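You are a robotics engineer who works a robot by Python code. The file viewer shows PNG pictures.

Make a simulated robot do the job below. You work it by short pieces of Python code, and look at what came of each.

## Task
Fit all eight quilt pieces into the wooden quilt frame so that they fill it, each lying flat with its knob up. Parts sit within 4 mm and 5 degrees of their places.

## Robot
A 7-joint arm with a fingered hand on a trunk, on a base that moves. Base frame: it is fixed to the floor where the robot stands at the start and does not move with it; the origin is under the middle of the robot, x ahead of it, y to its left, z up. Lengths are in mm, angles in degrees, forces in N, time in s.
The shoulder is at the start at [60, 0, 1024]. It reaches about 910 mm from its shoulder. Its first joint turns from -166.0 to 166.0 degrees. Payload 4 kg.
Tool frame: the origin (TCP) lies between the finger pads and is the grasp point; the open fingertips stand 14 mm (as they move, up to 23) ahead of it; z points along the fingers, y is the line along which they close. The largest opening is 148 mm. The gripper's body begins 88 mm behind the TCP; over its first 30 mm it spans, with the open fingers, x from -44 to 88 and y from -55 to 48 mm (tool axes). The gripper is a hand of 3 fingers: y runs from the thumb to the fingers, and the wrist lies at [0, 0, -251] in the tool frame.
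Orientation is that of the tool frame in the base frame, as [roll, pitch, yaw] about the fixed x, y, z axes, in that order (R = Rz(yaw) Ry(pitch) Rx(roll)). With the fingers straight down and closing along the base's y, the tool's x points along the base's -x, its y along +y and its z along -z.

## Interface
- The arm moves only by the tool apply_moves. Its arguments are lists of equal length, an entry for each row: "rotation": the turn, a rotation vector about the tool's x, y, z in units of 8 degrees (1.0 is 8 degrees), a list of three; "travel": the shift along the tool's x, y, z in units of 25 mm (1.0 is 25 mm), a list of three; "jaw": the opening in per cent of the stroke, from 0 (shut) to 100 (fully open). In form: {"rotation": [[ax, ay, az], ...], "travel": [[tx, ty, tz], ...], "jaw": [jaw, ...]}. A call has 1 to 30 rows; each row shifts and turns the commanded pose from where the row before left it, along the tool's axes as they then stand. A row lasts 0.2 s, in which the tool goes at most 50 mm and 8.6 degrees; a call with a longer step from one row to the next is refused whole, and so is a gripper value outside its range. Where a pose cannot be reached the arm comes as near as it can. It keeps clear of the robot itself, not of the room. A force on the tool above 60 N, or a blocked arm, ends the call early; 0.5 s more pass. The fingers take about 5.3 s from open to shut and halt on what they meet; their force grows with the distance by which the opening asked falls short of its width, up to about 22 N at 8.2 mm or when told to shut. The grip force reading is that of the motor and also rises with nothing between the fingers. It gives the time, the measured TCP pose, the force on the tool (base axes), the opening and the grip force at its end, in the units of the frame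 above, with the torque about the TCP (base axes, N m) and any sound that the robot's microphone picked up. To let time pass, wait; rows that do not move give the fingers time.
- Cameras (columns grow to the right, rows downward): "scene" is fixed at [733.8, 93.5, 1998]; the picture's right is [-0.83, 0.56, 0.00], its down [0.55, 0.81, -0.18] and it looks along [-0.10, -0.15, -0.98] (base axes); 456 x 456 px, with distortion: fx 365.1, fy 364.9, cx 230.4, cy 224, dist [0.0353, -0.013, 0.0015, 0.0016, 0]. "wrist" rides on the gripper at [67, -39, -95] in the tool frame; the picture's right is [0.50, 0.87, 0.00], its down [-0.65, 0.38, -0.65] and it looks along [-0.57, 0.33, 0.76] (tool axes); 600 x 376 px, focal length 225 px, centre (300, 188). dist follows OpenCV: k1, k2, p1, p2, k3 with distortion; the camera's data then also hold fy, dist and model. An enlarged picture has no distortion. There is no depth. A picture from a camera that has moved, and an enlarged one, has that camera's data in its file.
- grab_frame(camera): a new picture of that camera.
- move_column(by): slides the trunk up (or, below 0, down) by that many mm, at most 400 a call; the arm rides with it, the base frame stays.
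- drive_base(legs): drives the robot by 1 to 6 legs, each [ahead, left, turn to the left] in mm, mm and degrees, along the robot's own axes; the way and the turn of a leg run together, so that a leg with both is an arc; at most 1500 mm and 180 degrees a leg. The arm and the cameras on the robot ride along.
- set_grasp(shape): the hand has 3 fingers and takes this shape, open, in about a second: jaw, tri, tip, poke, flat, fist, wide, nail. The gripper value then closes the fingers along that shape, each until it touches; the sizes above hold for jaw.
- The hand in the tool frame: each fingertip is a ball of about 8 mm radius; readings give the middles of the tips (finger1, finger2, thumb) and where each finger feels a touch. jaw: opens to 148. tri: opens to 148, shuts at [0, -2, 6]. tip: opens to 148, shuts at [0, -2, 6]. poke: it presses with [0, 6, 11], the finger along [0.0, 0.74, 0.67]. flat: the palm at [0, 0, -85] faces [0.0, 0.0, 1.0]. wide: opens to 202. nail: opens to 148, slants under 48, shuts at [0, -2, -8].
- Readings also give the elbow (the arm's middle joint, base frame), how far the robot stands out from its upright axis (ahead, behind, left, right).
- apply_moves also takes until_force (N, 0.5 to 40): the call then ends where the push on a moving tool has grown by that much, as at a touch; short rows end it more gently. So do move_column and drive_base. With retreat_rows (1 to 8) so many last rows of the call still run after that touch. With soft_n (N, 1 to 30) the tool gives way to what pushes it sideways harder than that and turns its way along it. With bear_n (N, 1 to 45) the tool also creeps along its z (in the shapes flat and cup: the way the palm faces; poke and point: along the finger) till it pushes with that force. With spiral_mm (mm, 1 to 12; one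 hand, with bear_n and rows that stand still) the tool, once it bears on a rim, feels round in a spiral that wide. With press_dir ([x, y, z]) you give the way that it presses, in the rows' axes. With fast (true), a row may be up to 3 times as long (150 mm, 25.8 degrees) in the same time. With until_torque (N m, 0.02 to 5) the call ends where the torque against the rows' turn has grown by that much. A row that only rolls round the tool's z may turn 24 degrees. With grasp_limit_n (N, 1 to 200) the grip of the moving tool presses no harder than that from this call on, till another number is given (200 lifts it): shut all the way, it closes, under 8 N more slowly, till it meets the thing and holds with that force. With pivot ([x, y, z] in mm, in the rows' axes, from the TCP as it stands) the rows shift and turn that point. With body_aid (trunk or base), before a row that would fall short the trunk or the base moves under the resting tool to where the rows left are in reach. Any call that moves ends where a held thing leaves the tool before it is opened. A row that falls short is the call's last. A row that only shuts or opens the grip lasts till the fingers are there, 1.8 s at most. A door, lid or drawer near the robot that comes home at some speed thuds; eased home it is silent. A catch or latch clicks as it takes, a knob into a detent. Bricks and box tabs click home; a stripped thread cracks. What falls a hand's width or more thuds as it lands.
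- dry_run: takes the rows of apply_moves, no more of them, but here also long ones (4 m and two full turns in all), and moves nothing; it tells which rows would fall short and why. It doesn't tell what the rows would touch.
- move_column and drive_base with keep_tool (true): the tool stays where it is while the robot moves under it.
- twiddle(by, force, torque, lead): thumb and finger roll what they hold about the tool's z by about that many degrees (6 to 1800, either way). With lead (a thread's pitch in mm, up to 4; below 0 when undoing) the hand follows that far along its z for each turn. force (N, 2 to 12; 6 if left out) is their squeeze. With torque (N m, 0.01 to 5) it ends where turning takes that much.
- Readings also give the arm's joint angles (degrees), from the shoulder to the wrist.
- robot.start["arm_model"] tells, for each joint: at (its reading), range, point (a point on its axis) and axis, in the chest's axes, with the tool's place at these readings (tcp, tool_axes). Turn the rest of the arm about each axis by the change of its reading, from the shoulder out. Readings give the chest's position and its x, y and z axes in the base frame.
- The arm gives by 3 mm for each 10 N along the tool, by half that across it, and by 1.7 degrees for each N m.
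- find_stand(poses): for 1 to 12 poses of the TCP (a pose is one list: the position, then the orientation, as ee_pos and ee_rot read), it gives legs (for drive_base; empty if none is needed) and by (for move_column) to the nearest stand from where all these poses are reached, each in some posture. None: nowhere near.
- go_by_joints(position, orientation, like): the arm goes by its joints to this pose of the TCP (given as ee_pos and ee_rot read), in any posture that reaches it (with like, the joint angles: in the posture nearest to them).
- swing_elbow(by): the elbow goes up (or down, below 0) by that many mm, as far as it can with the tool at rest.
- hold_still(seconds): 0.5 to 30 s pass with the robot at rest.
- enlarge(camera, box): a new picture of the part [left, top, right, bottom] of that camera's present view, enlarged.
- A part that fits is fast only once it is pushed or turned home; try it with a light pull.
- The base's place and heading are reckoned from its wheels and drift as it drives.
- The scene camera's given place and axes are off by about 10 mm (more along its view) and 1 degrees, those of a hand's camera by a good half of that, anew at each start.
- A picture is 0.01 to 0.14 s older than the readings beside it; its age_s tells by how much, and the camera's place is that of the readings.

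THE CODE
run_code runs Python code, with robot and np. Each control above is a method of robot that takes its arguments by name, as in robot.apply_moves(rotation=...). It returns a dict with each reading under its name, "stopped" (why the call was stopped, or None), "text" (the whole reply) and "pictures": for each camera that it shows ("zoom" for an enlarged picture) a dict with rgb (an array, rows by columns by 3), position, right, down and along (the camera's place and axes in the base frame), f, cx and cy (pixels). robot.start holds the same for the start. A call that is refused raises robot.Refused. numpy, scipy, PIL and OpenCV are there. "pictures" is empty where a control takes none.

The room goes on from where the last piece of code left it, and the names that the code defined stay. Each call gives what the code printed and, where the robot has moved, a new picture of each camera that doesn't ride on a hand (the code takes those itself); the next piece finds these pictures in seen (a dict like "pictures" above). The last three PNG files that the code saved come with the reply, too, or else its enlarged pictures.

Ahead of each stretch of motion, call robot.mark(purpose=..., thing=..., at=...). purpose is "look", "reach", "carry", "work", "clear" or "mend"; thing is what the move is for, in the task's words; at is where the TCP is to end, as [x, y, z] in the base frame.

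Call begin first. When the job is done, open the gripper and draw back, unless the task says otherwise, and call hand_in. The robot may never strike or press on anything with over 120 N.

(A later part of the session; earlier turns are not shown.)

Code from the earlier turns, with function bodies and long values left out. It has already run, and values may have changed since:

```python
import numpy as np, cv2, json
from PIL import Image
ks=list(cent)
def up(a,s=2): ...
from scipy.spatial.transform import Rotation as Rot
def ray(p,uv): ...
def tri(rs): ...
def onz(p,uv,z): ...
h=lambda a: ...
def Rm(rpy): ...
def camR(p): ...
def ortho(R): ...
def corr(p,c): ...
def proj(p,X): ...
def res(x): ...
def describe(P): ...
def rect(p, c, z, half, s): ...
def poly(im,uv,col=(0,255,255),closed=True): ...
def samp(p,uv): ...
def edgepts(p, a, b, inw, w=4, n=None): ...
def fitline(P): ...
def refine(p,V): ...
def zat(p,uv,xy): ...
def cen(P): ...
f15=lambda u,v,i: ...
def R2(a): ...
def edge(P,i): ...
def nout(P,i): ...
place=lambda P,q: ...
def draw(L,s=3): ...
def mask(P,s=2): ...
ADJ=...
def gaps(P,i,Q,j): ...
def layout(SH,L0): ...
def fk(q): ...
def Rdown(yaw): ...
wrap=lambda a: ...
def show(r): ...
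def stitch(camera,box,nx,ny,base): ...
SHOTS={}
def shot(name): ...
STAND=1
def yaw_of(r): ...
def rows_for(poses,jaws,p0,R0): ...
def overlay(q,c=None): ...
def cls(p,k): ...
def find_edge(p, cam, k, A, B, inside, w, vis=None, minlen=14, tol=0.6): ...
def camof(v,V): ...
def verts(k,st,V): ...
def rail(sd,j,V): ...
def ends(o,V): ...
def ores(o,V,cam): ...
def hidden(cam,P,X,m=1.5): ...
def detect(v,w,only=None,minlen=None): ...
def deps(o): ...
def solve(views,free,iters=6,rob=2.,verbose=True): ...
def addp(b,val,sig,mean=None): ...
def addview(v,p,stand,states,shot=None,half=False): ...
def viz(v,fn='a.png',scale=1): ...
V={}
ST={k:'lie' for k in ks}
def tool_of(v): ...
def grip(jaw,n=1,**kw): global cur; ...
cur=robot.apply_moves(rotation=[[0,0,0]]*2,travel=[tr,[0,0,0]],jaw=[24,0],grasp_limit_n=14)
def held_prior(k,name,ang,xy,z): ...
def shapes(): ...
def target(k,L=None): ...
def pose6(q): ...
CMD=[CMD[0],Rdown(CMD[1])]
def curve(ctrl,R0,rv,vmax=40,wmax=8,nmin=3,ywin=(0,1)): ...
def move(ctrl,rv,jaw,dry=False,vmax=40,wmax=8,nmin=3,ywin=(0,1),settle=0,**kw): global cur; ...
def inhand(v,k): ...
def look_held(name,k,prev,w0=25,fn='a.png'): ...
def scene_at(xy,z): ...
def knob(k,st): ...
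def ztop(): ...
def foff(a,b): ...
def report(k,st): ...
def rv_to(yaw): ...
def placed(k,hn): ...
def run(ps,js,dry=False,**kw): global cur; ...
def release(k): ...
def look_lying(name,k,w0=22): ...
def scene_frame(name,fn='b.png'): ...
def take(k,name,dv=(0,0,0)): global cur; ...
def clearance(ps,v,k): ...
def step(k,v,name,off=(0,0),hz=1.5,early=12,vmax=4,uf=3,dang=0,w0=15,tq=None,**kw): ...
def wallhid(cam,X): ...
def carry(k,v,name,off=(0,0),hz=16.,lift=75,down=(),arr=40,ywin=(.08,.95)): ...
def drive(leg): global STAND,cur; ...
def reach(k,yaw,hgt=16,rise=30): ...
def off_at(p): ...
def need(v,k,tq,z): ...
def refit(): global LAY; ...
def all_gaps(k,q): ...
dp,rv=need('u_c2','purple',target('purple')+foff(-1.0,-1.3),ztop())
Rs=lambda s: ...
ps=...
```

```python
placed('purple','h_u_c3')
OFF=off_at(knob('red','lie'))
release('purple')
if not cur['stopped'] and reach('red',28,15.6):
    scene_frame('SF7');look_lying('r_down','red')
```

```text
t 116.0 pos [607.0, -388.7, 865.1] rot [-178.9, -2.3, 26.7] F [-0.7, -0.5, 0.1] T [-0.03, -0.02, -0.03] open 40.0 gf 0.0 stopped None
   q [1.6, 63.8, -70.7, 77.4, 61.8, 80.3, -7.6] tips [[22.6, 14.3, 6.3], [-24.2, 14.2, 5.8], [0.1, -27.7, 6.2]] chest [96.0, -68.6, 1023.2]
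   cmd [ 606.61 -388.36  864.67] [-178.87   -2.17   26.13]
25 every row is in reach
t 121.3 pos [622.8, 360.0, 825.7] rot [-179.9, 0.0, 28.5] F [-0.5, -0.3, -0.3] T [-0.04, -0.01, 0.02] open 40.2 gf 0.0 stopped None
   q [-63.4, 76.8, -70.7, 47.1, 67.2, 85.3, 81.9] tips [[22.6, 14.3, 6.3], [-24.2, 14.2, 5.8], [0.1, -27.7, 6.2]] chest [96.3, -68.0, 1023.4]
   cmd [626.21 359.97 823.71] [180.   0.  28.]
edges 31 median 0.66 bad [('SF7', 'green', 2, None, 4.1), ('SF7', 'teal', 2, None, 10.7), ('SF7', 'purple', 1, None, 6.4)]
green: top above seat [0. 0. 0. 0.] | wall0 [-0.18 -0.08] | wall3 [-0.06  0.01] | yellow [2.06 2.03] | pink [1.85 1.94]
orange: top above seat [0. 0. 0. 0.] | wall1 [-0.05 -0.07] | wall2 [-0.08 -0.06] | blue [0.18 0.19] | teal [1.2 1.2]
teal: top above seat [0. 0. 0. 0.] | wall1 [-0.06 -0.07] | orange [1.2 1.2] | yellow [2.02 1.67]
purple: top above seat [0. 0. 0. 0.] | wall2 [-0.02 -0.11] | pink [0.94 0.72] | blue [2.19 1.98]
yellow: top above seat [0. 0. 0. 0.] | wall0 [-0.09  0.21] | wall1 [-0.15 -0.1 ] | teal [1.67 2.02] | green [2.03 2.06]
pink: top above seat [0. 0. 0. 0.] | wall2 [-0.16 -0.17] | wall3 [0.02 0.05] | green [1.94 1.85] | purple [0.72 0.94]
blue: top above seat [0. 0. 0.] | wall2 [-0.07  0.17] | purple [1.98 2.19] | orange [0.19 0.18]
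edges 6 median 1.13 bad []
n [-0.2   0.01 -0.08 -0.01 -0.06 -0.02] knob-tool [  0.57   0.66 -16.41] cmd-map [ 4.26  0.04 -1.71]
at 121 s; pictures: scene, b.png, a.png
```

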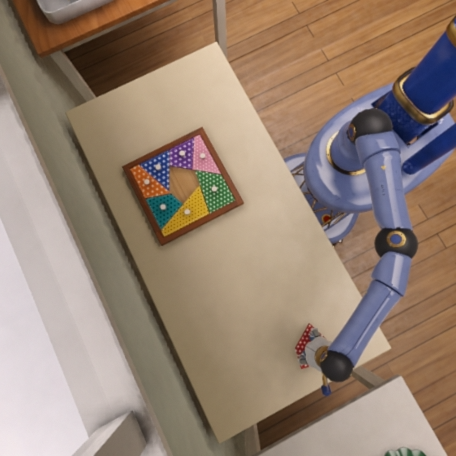

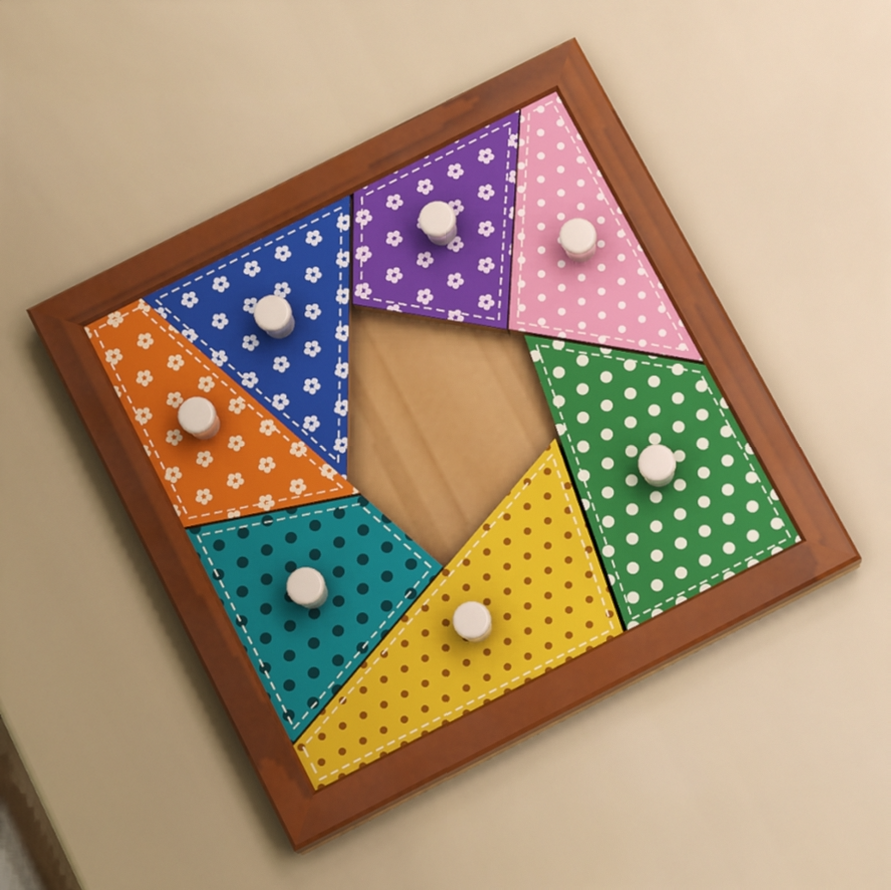

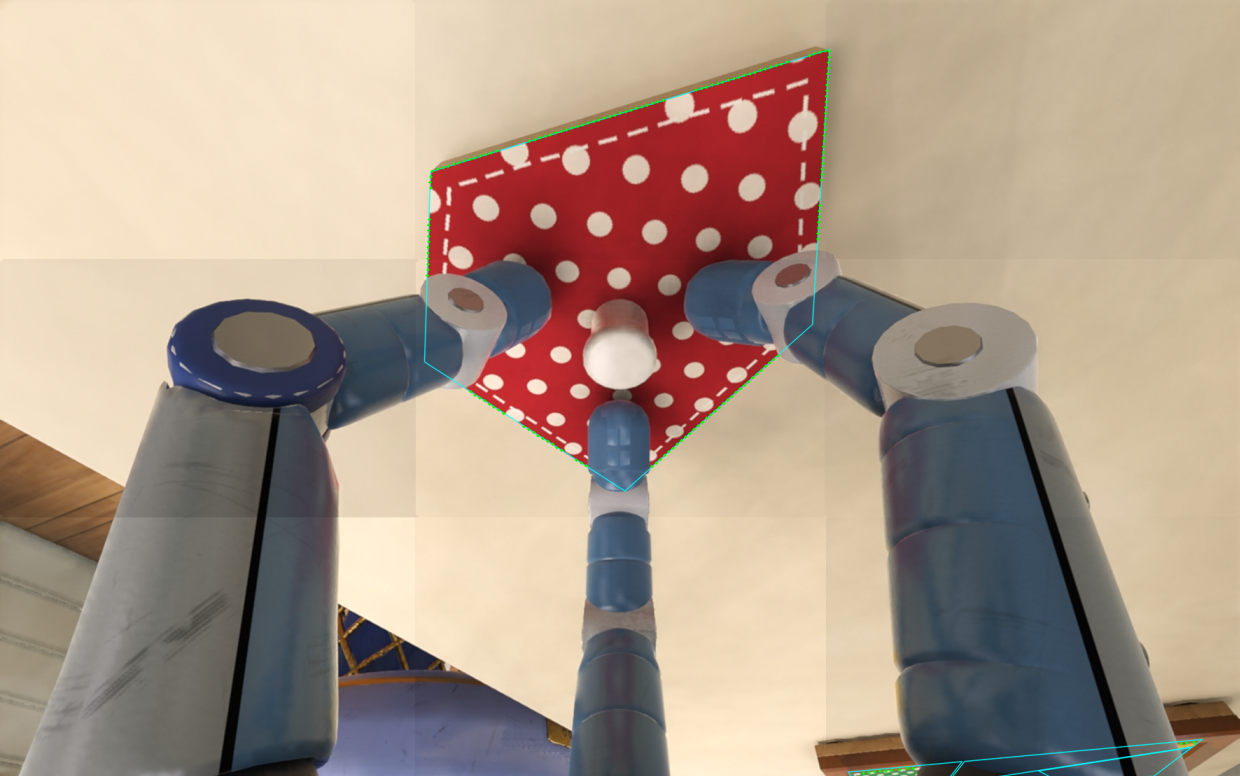

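```python
take('red','r_grip');refit()
from scipy.optimize import minimize
def best(k):
    s=minimize(lambda q:np.log(np.exp(-4*all_gaps(k,target(k)+q)).sum()),np.zeros(3));print('best',s.x,all_gaps(k,target(k)+s.x));return target(k)+s.x
tq=best('red')
if cur['gripper_force']>5 and np.abs(V['h_r_grip'][4:]).max()<3:
    carry('red','r_grip','r_c1',off=(0,0),hz=17,lift=90,arr=75)
```

```text
t 123.2 pos [622.9, 359.9, 825.6] rot [180.0, 0.0, 28.5] F [-0.5, 0.5, -0.1] T [0.0, -0.01, -0.03] open 13.4 gf 4.9 stopped None
   q [-63.4, 76.8, -70.7, 47.1, 67.2, 85.3, 81.9] tips [[10.6, 6.5, 5.9], [-11.9, 6.9, 4.9], [-0.4, -13.2, 6.2]] chest [96.3, -67.9, 1023.4]
   cmd [626.21 359.97 823.71] [180.   0.  28.]
touch [[6.6, 3.0, 5.0], [-6.8, 4.1, 4.3], [-0.9, -8.9, 3.0]]
edges 7 median 0.6 bad []
change [-1.75 -0.56  0.39  1.47 -0.41  0.96] knob-tool [ -1.22   0.19 -14.83]
edges 753 median 0.44 bad [('Sfc2', 'frame', 0, 1, 6.8), ('Sfc3', 'frame', 0, 1, 5.6), ('Wframe', 'pink', 2, None, 4.5), ('Sg_c1', 'frame', 3, 4, 4.7), ('g_c2', 'frame', 2, 1, 4.8), ('g_c3', 'frame', 2, 1, 4.9), ('y_grip', 'pink', 2, None, 4.4), ('k_c2', 'blue', 0, None, 5.2), ('k_c3', 'blue', 0, None, 7.3), ('k_c4', 'blue', 0, None, 7.8), ('SF7', 'purple', 1, None, 5.9)]
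fp [ 668.26 -300.59   -6.56]
fd [151.92 130.37   1.93   3.25   3.34  14.09   2.54   1.85   1.91]
ct [0.2]
dz [12.22]
gap,half [  0.77 129.7 ] rms 0.062116126842750925 sd [0.07 0.07]
best [-0.06 -0.31  0.01] [1.68 1.72 1.53 1.45 1.61 1.75 1.38 1.38 2.09 1.76 1.33 1.55 1.58 1.58]
at 123 s; pictures: scene, a.png
```

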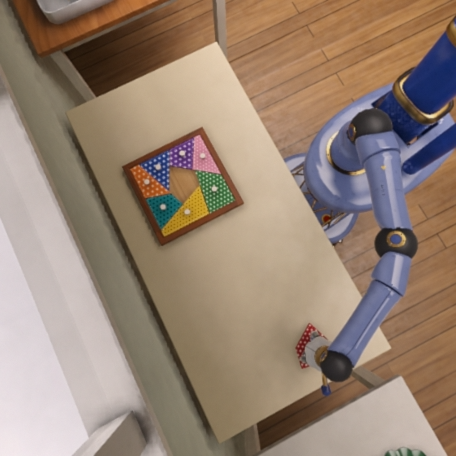

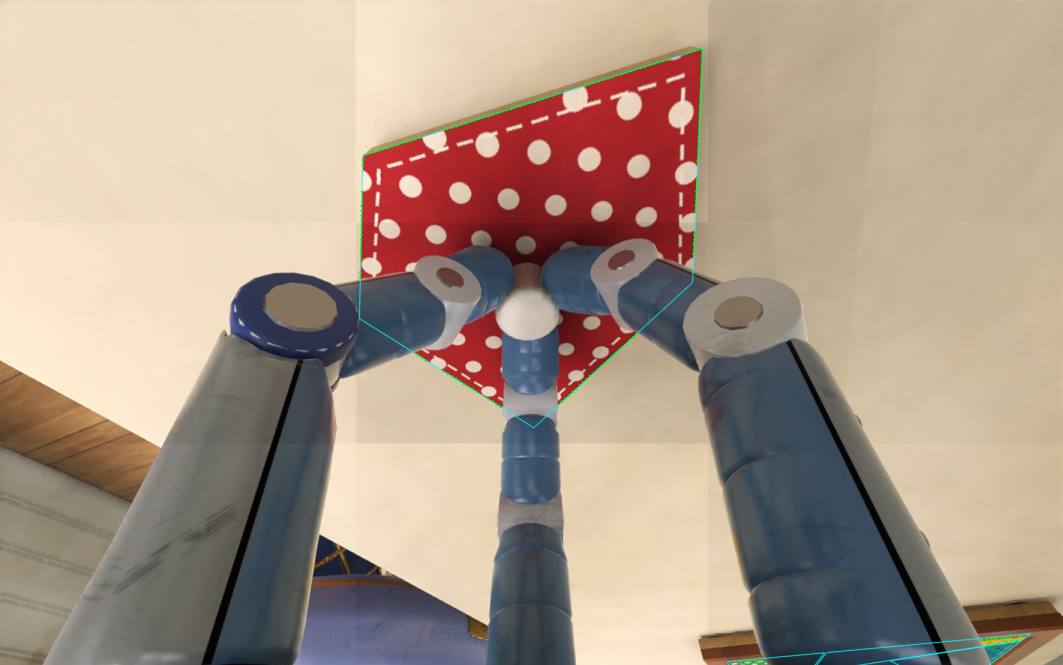

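```python
carry('red','r_grip','r_c1',off=(0,-.3),hz=17.5,lift=90,arr=75)
```

```text
turn [ 0.5  -0.73 32.57] clear (np.float64(25.3), 18, 'yellow')
23 every row is in reach
t 127.9 pos [663.5, -304.0, 853.7] rot [179.8, -0.8, 61.0] F [0.1, 0.1, -1.4] T [0.02, 0.0, 0.02] open 13.5 gf 7.3 stopped None
   q [-7.8, 63.1, -66.5, 76.1, 58.1, 76.5, -28.8] tips [[10.6, 6.5, 5.9], [-10.5, 6.9, 5.4], [0.5, -13.2, 4.4]] chest [96.9, -68.1, 1022.7]
   cmd [ 663.03 -304.87  851.8 ] [179.86  -0.86  60.57]
edges 27 median 0.58 bad [('r_c1', 'teal', 2, None, 7.6)]
n [-0.48 -1.05  0.86 -0.03  0.1  -0.12] held [ 661.2  -291.14   33.48  838.91   -0.26    0.41] sd [0.07 0.04 0.05 0.07 0.08 0.18] 
 in-hand change [-0.13  0.22 -0.37] [ 0.19 -0.24 -0.6 ]
red: top above seat [17.9 18.1 17.7 17.1 17.2] | green [2.38 1.95] | yellow [1.55 0.74] | teal [1.38 1.06] | orange [0.67 0.61] | blue [2.07 0.98] | purple [2.52 2.05] | pink [2.08 2.04]
cmd-map [-2.64 -0.72 -1.45]
at 128 s; pictures: scene, a.png
```

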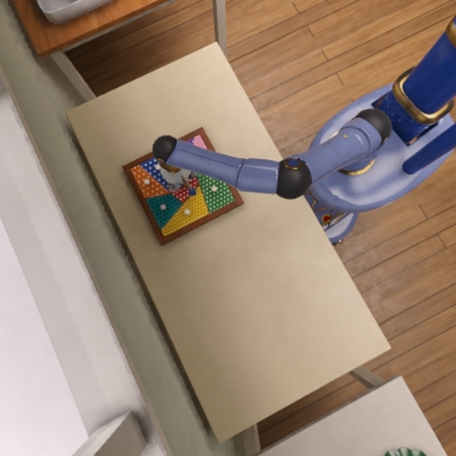

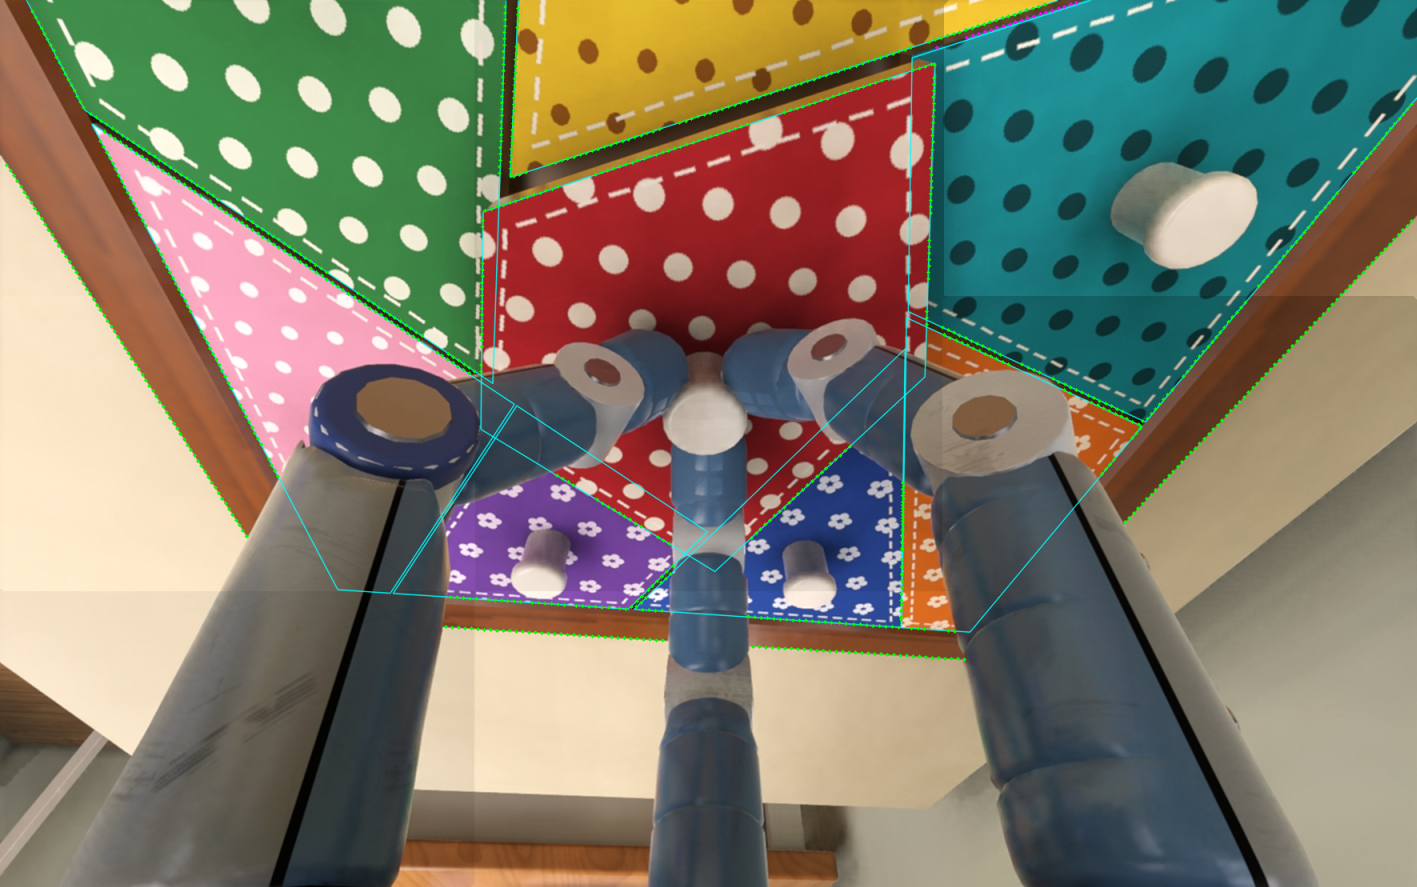

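```python
step('red','r_c1','r_c2',off=(0,0),hz=.2,early=15,vmax=3,uf=2.5,w0=12,tq=tq)
```

```text
t 130.1 pos [662.5, -305.8, 835.5] rot [179.6, -1.2, 60.5] F [-0.1, -0.4, 0.8] T [0.02, -0.04, 0.0] open 13.5 gf 7.4 stopped None
   q [-7.2, 64.1, -65.1, 77.2, 59.2, 74.5, -29.4] tips [[10.6, 6.5, 5.9], [-10.5, 6.9, 5.4], [0.5, -13.2, 4.4]] chest [96.8, -68.1, 1022.7]
   cmd [ 662.35 -305.35  834.42] [179.62  -1.29  60.06]
edges 27 median 0.83 bad [('r_c2', 'teal', 2, None, 8.2)]
n [-0.75  0.52  0.12 -0.03 -0.01  0.02] held [ 660.35 -292.3    32.93  821.62    0.06    0.06] sd [0.06 0.04 0.05 0.07 0.08 0.18] 
 in-hand change [-0.04  0.09 -0.28] [-0.04 -0.06  0.03]
red: top above seat [0.2 0.3 0.3 0.3 0.2] | green [1.47 1.55] | yellow [2.13 2.12] | teal [2.14 2.32] | orange [1.96 1.96] | blue [1.97 1.72] | purple [0.45 0.73] | pink [0.77 0.78]
moved [ -1.11  -1.22 -17.64] [ 0.39 -0.34 -0.52] asked [ -0.69  -0.49 -17.39] [ 0.26 -0.41 -0.51] cmd-map [-2.22  0.01 -1.2 ]
at 130 s; pictures: scene, a.png
```

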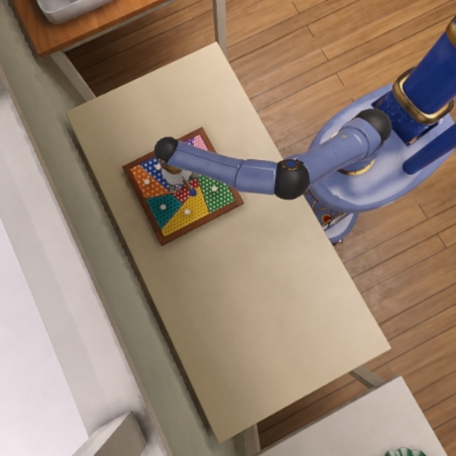

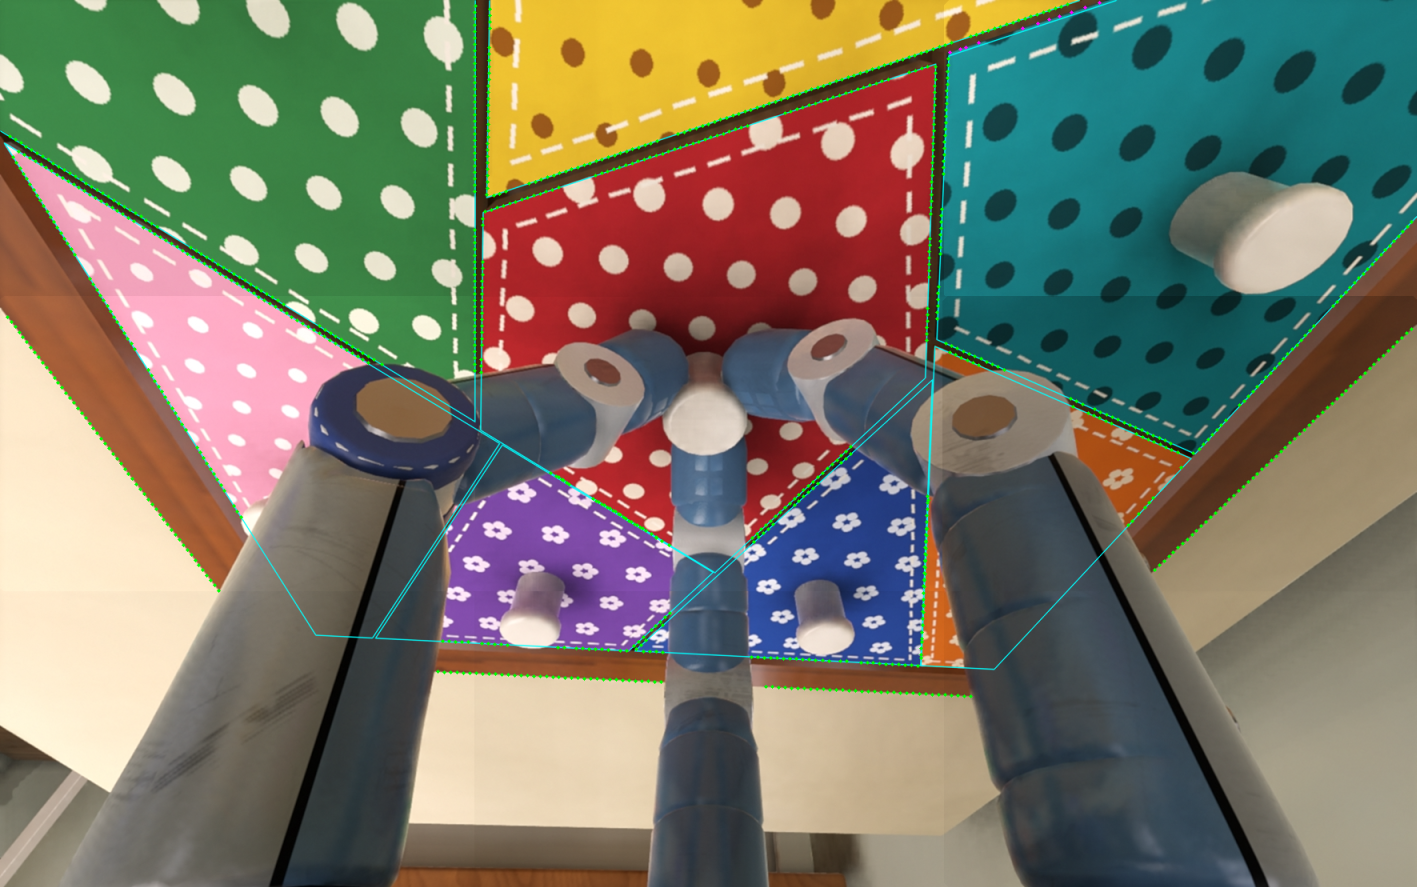

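```python
placed('red','h_r_c2')
end=np.array([450.,-270,980]);s0=CMD[0]+[0,0,4]
ps=[(CMD[0]+[0,0,z],CMD[1]) for z in(.3,.9,1.8,4)]+curve([s0,s0+[0,0,90],s0+[0,0,130],end],CMD[1],[0,0,0],35)
js=[26]*7+list(np.linspace(40,100,len(ps)-7))
if run(ps,js,dry=True):
    robot.mark(purpose='clear',thing='red quilt piece',at=[float(x) for x in end]);run(ps,js)
    scene_frame('SF8')
    for k in ks:
        q=V[ST[k]];t_=target(k)
        print(k,'off mm',np.linalg.norm(cen(place(shapes()[k],q))-cen(place(shapes()[k],t_))).round(2),'deg',wrap(q[2]-t_[2]).round(2))
    addview('end',shot('end'),STAND,ST)
    for w_ in(15,3):detect('end',w_);solve(['end'],['n_end'],verbose=w_==3)
    Image.fromarray(cv2.resize(SHOTS['end']['rgb'],None,fx=.7,fy=.7,interpolation=cv2.INTER_AREA)).save('a.png')
```

```text
15 every row is in reach
t 135.0 pos [449.5, -273.3, 980.6] rot [179.6, -1.2, 60.5] F [-0.5, 0.6, 0.0] T [-0.01, 0.03, 0.0] open 114.8 gf 0.1 stopped None
   q [-36.1, 36.2, -96.5, 115.7, 39.1, 73.8, -44.5] tips [[59.8, 34.1, 7.6], [-58.9, 34.0, 6.2], [-0.6, -68.1, 6.9]] chest [96.4, -68.9, 1022.6]
   cmd [ 450. -270.  980.] [179.62  -1.29  60.06]
edges 36 median 0.59 bad [('SF8', 'teal', 2, None, 9.5), ('SF8', 'purple', 1, None, 6.2), ('SF8', 'red', 0, None, 4.6)]
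green: top above seat [0. 0. 0. 0.] | wall0 [ 0.05 -0.03] | wall3 [ 0.05 -0.1 ] | yellow [2.18 1.96] | red [1.57 1.39] | pink [1.94 1.86]
orange: top above seat [0. 0. 0. 0.] | wall1 [-0.03 -0.07] | wall2 [-0.08 -0.07] | blue [0.17 0.19] | red [1.89 1.87] | teal [1.19 1.23]
teal: top above seat [0. 0. 0. 0.] | wall1 [ 0.05 -0.  ] | red [2.11 1.83] | orange [1.23 1.19] | yellow [1.91 1.59]
purple: top above seat [0. 0. 0. 0.] | wall2 [ 0.   -0.07] | red [0.73 0.38] | pink [0.89 0.74] | blue [2.13 1.91]
yellow: top above seat [0. 0. 0. 0.] | wall0 [-0.05  0.25] | wall1 [-0.15 -0.11] | red [2.12 2.08] | teal [1.59 1.91] | green [1.96 2.18]
pink: top above seat [0. 0. 0. 0.] | wall2 [-0.22 -0.23] | wall3 [-0.03  0.03] | red [0.91 0.89] | green [1.86 1.94] | purple [0.74 0.89]
red: top above seat [0. 0. 0. 0. 0.] | green [1.39 1.57] | yellow [2.08 2.12] | teal [1.83 2.11] | orange [1.87 1.89] | blue [1.91 1.71] | purple [0.38 0.73] | pink [0.89 0.91]
blue: top above seat [0. 0. 0.] | wall2 [-0.04  0.17] | red [1.71 1.91] | purple [1.91 2.13] | orange [0.19 0.17]
green off mm 0.95 deg 0.02
orange off mm 1.05 deg -0.04
teal off mm 0.84 deg 0.05
purple off mm 0.83 deg 0.08
yellow off mm 0.95 deg -0.1
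pink off mm 1.1 deg -0.02
red off mm 1.15 deg -0.1
blue off mm 1.25 deg -0.1
edges 28 median 1.17 bad [('end', 'teal', 2, None, 7.5), ('end', 'purple', 3, None, 4.2)]
at 135 s; pictures: scene, b.png, a.png
```

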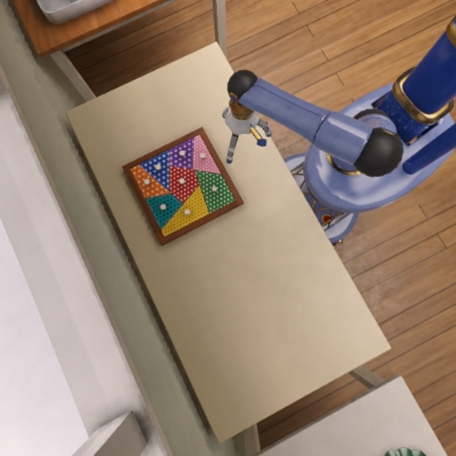

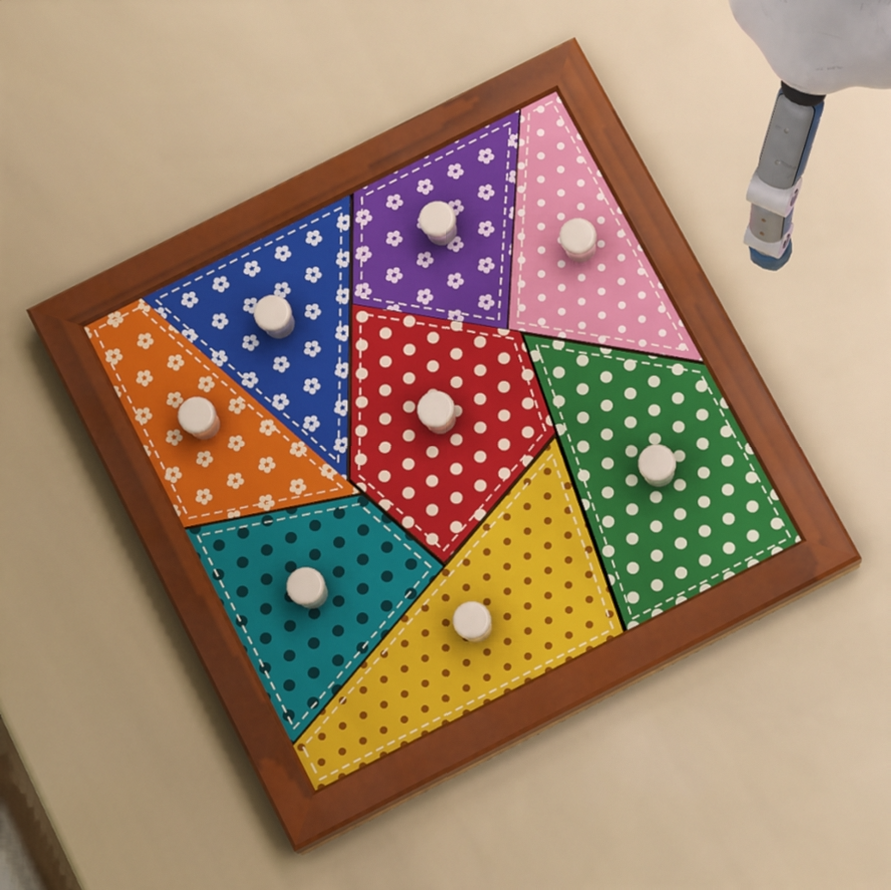

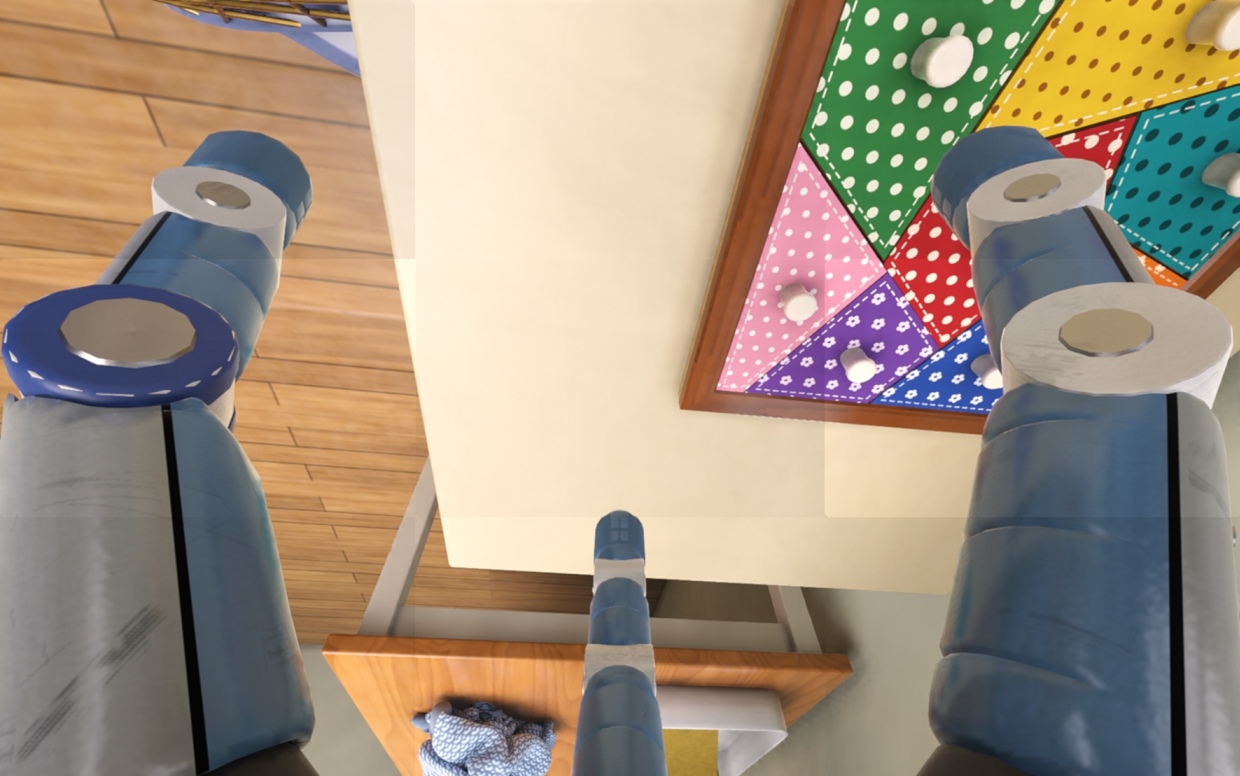

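Request:
hand_in()

```text
Handed in.
```

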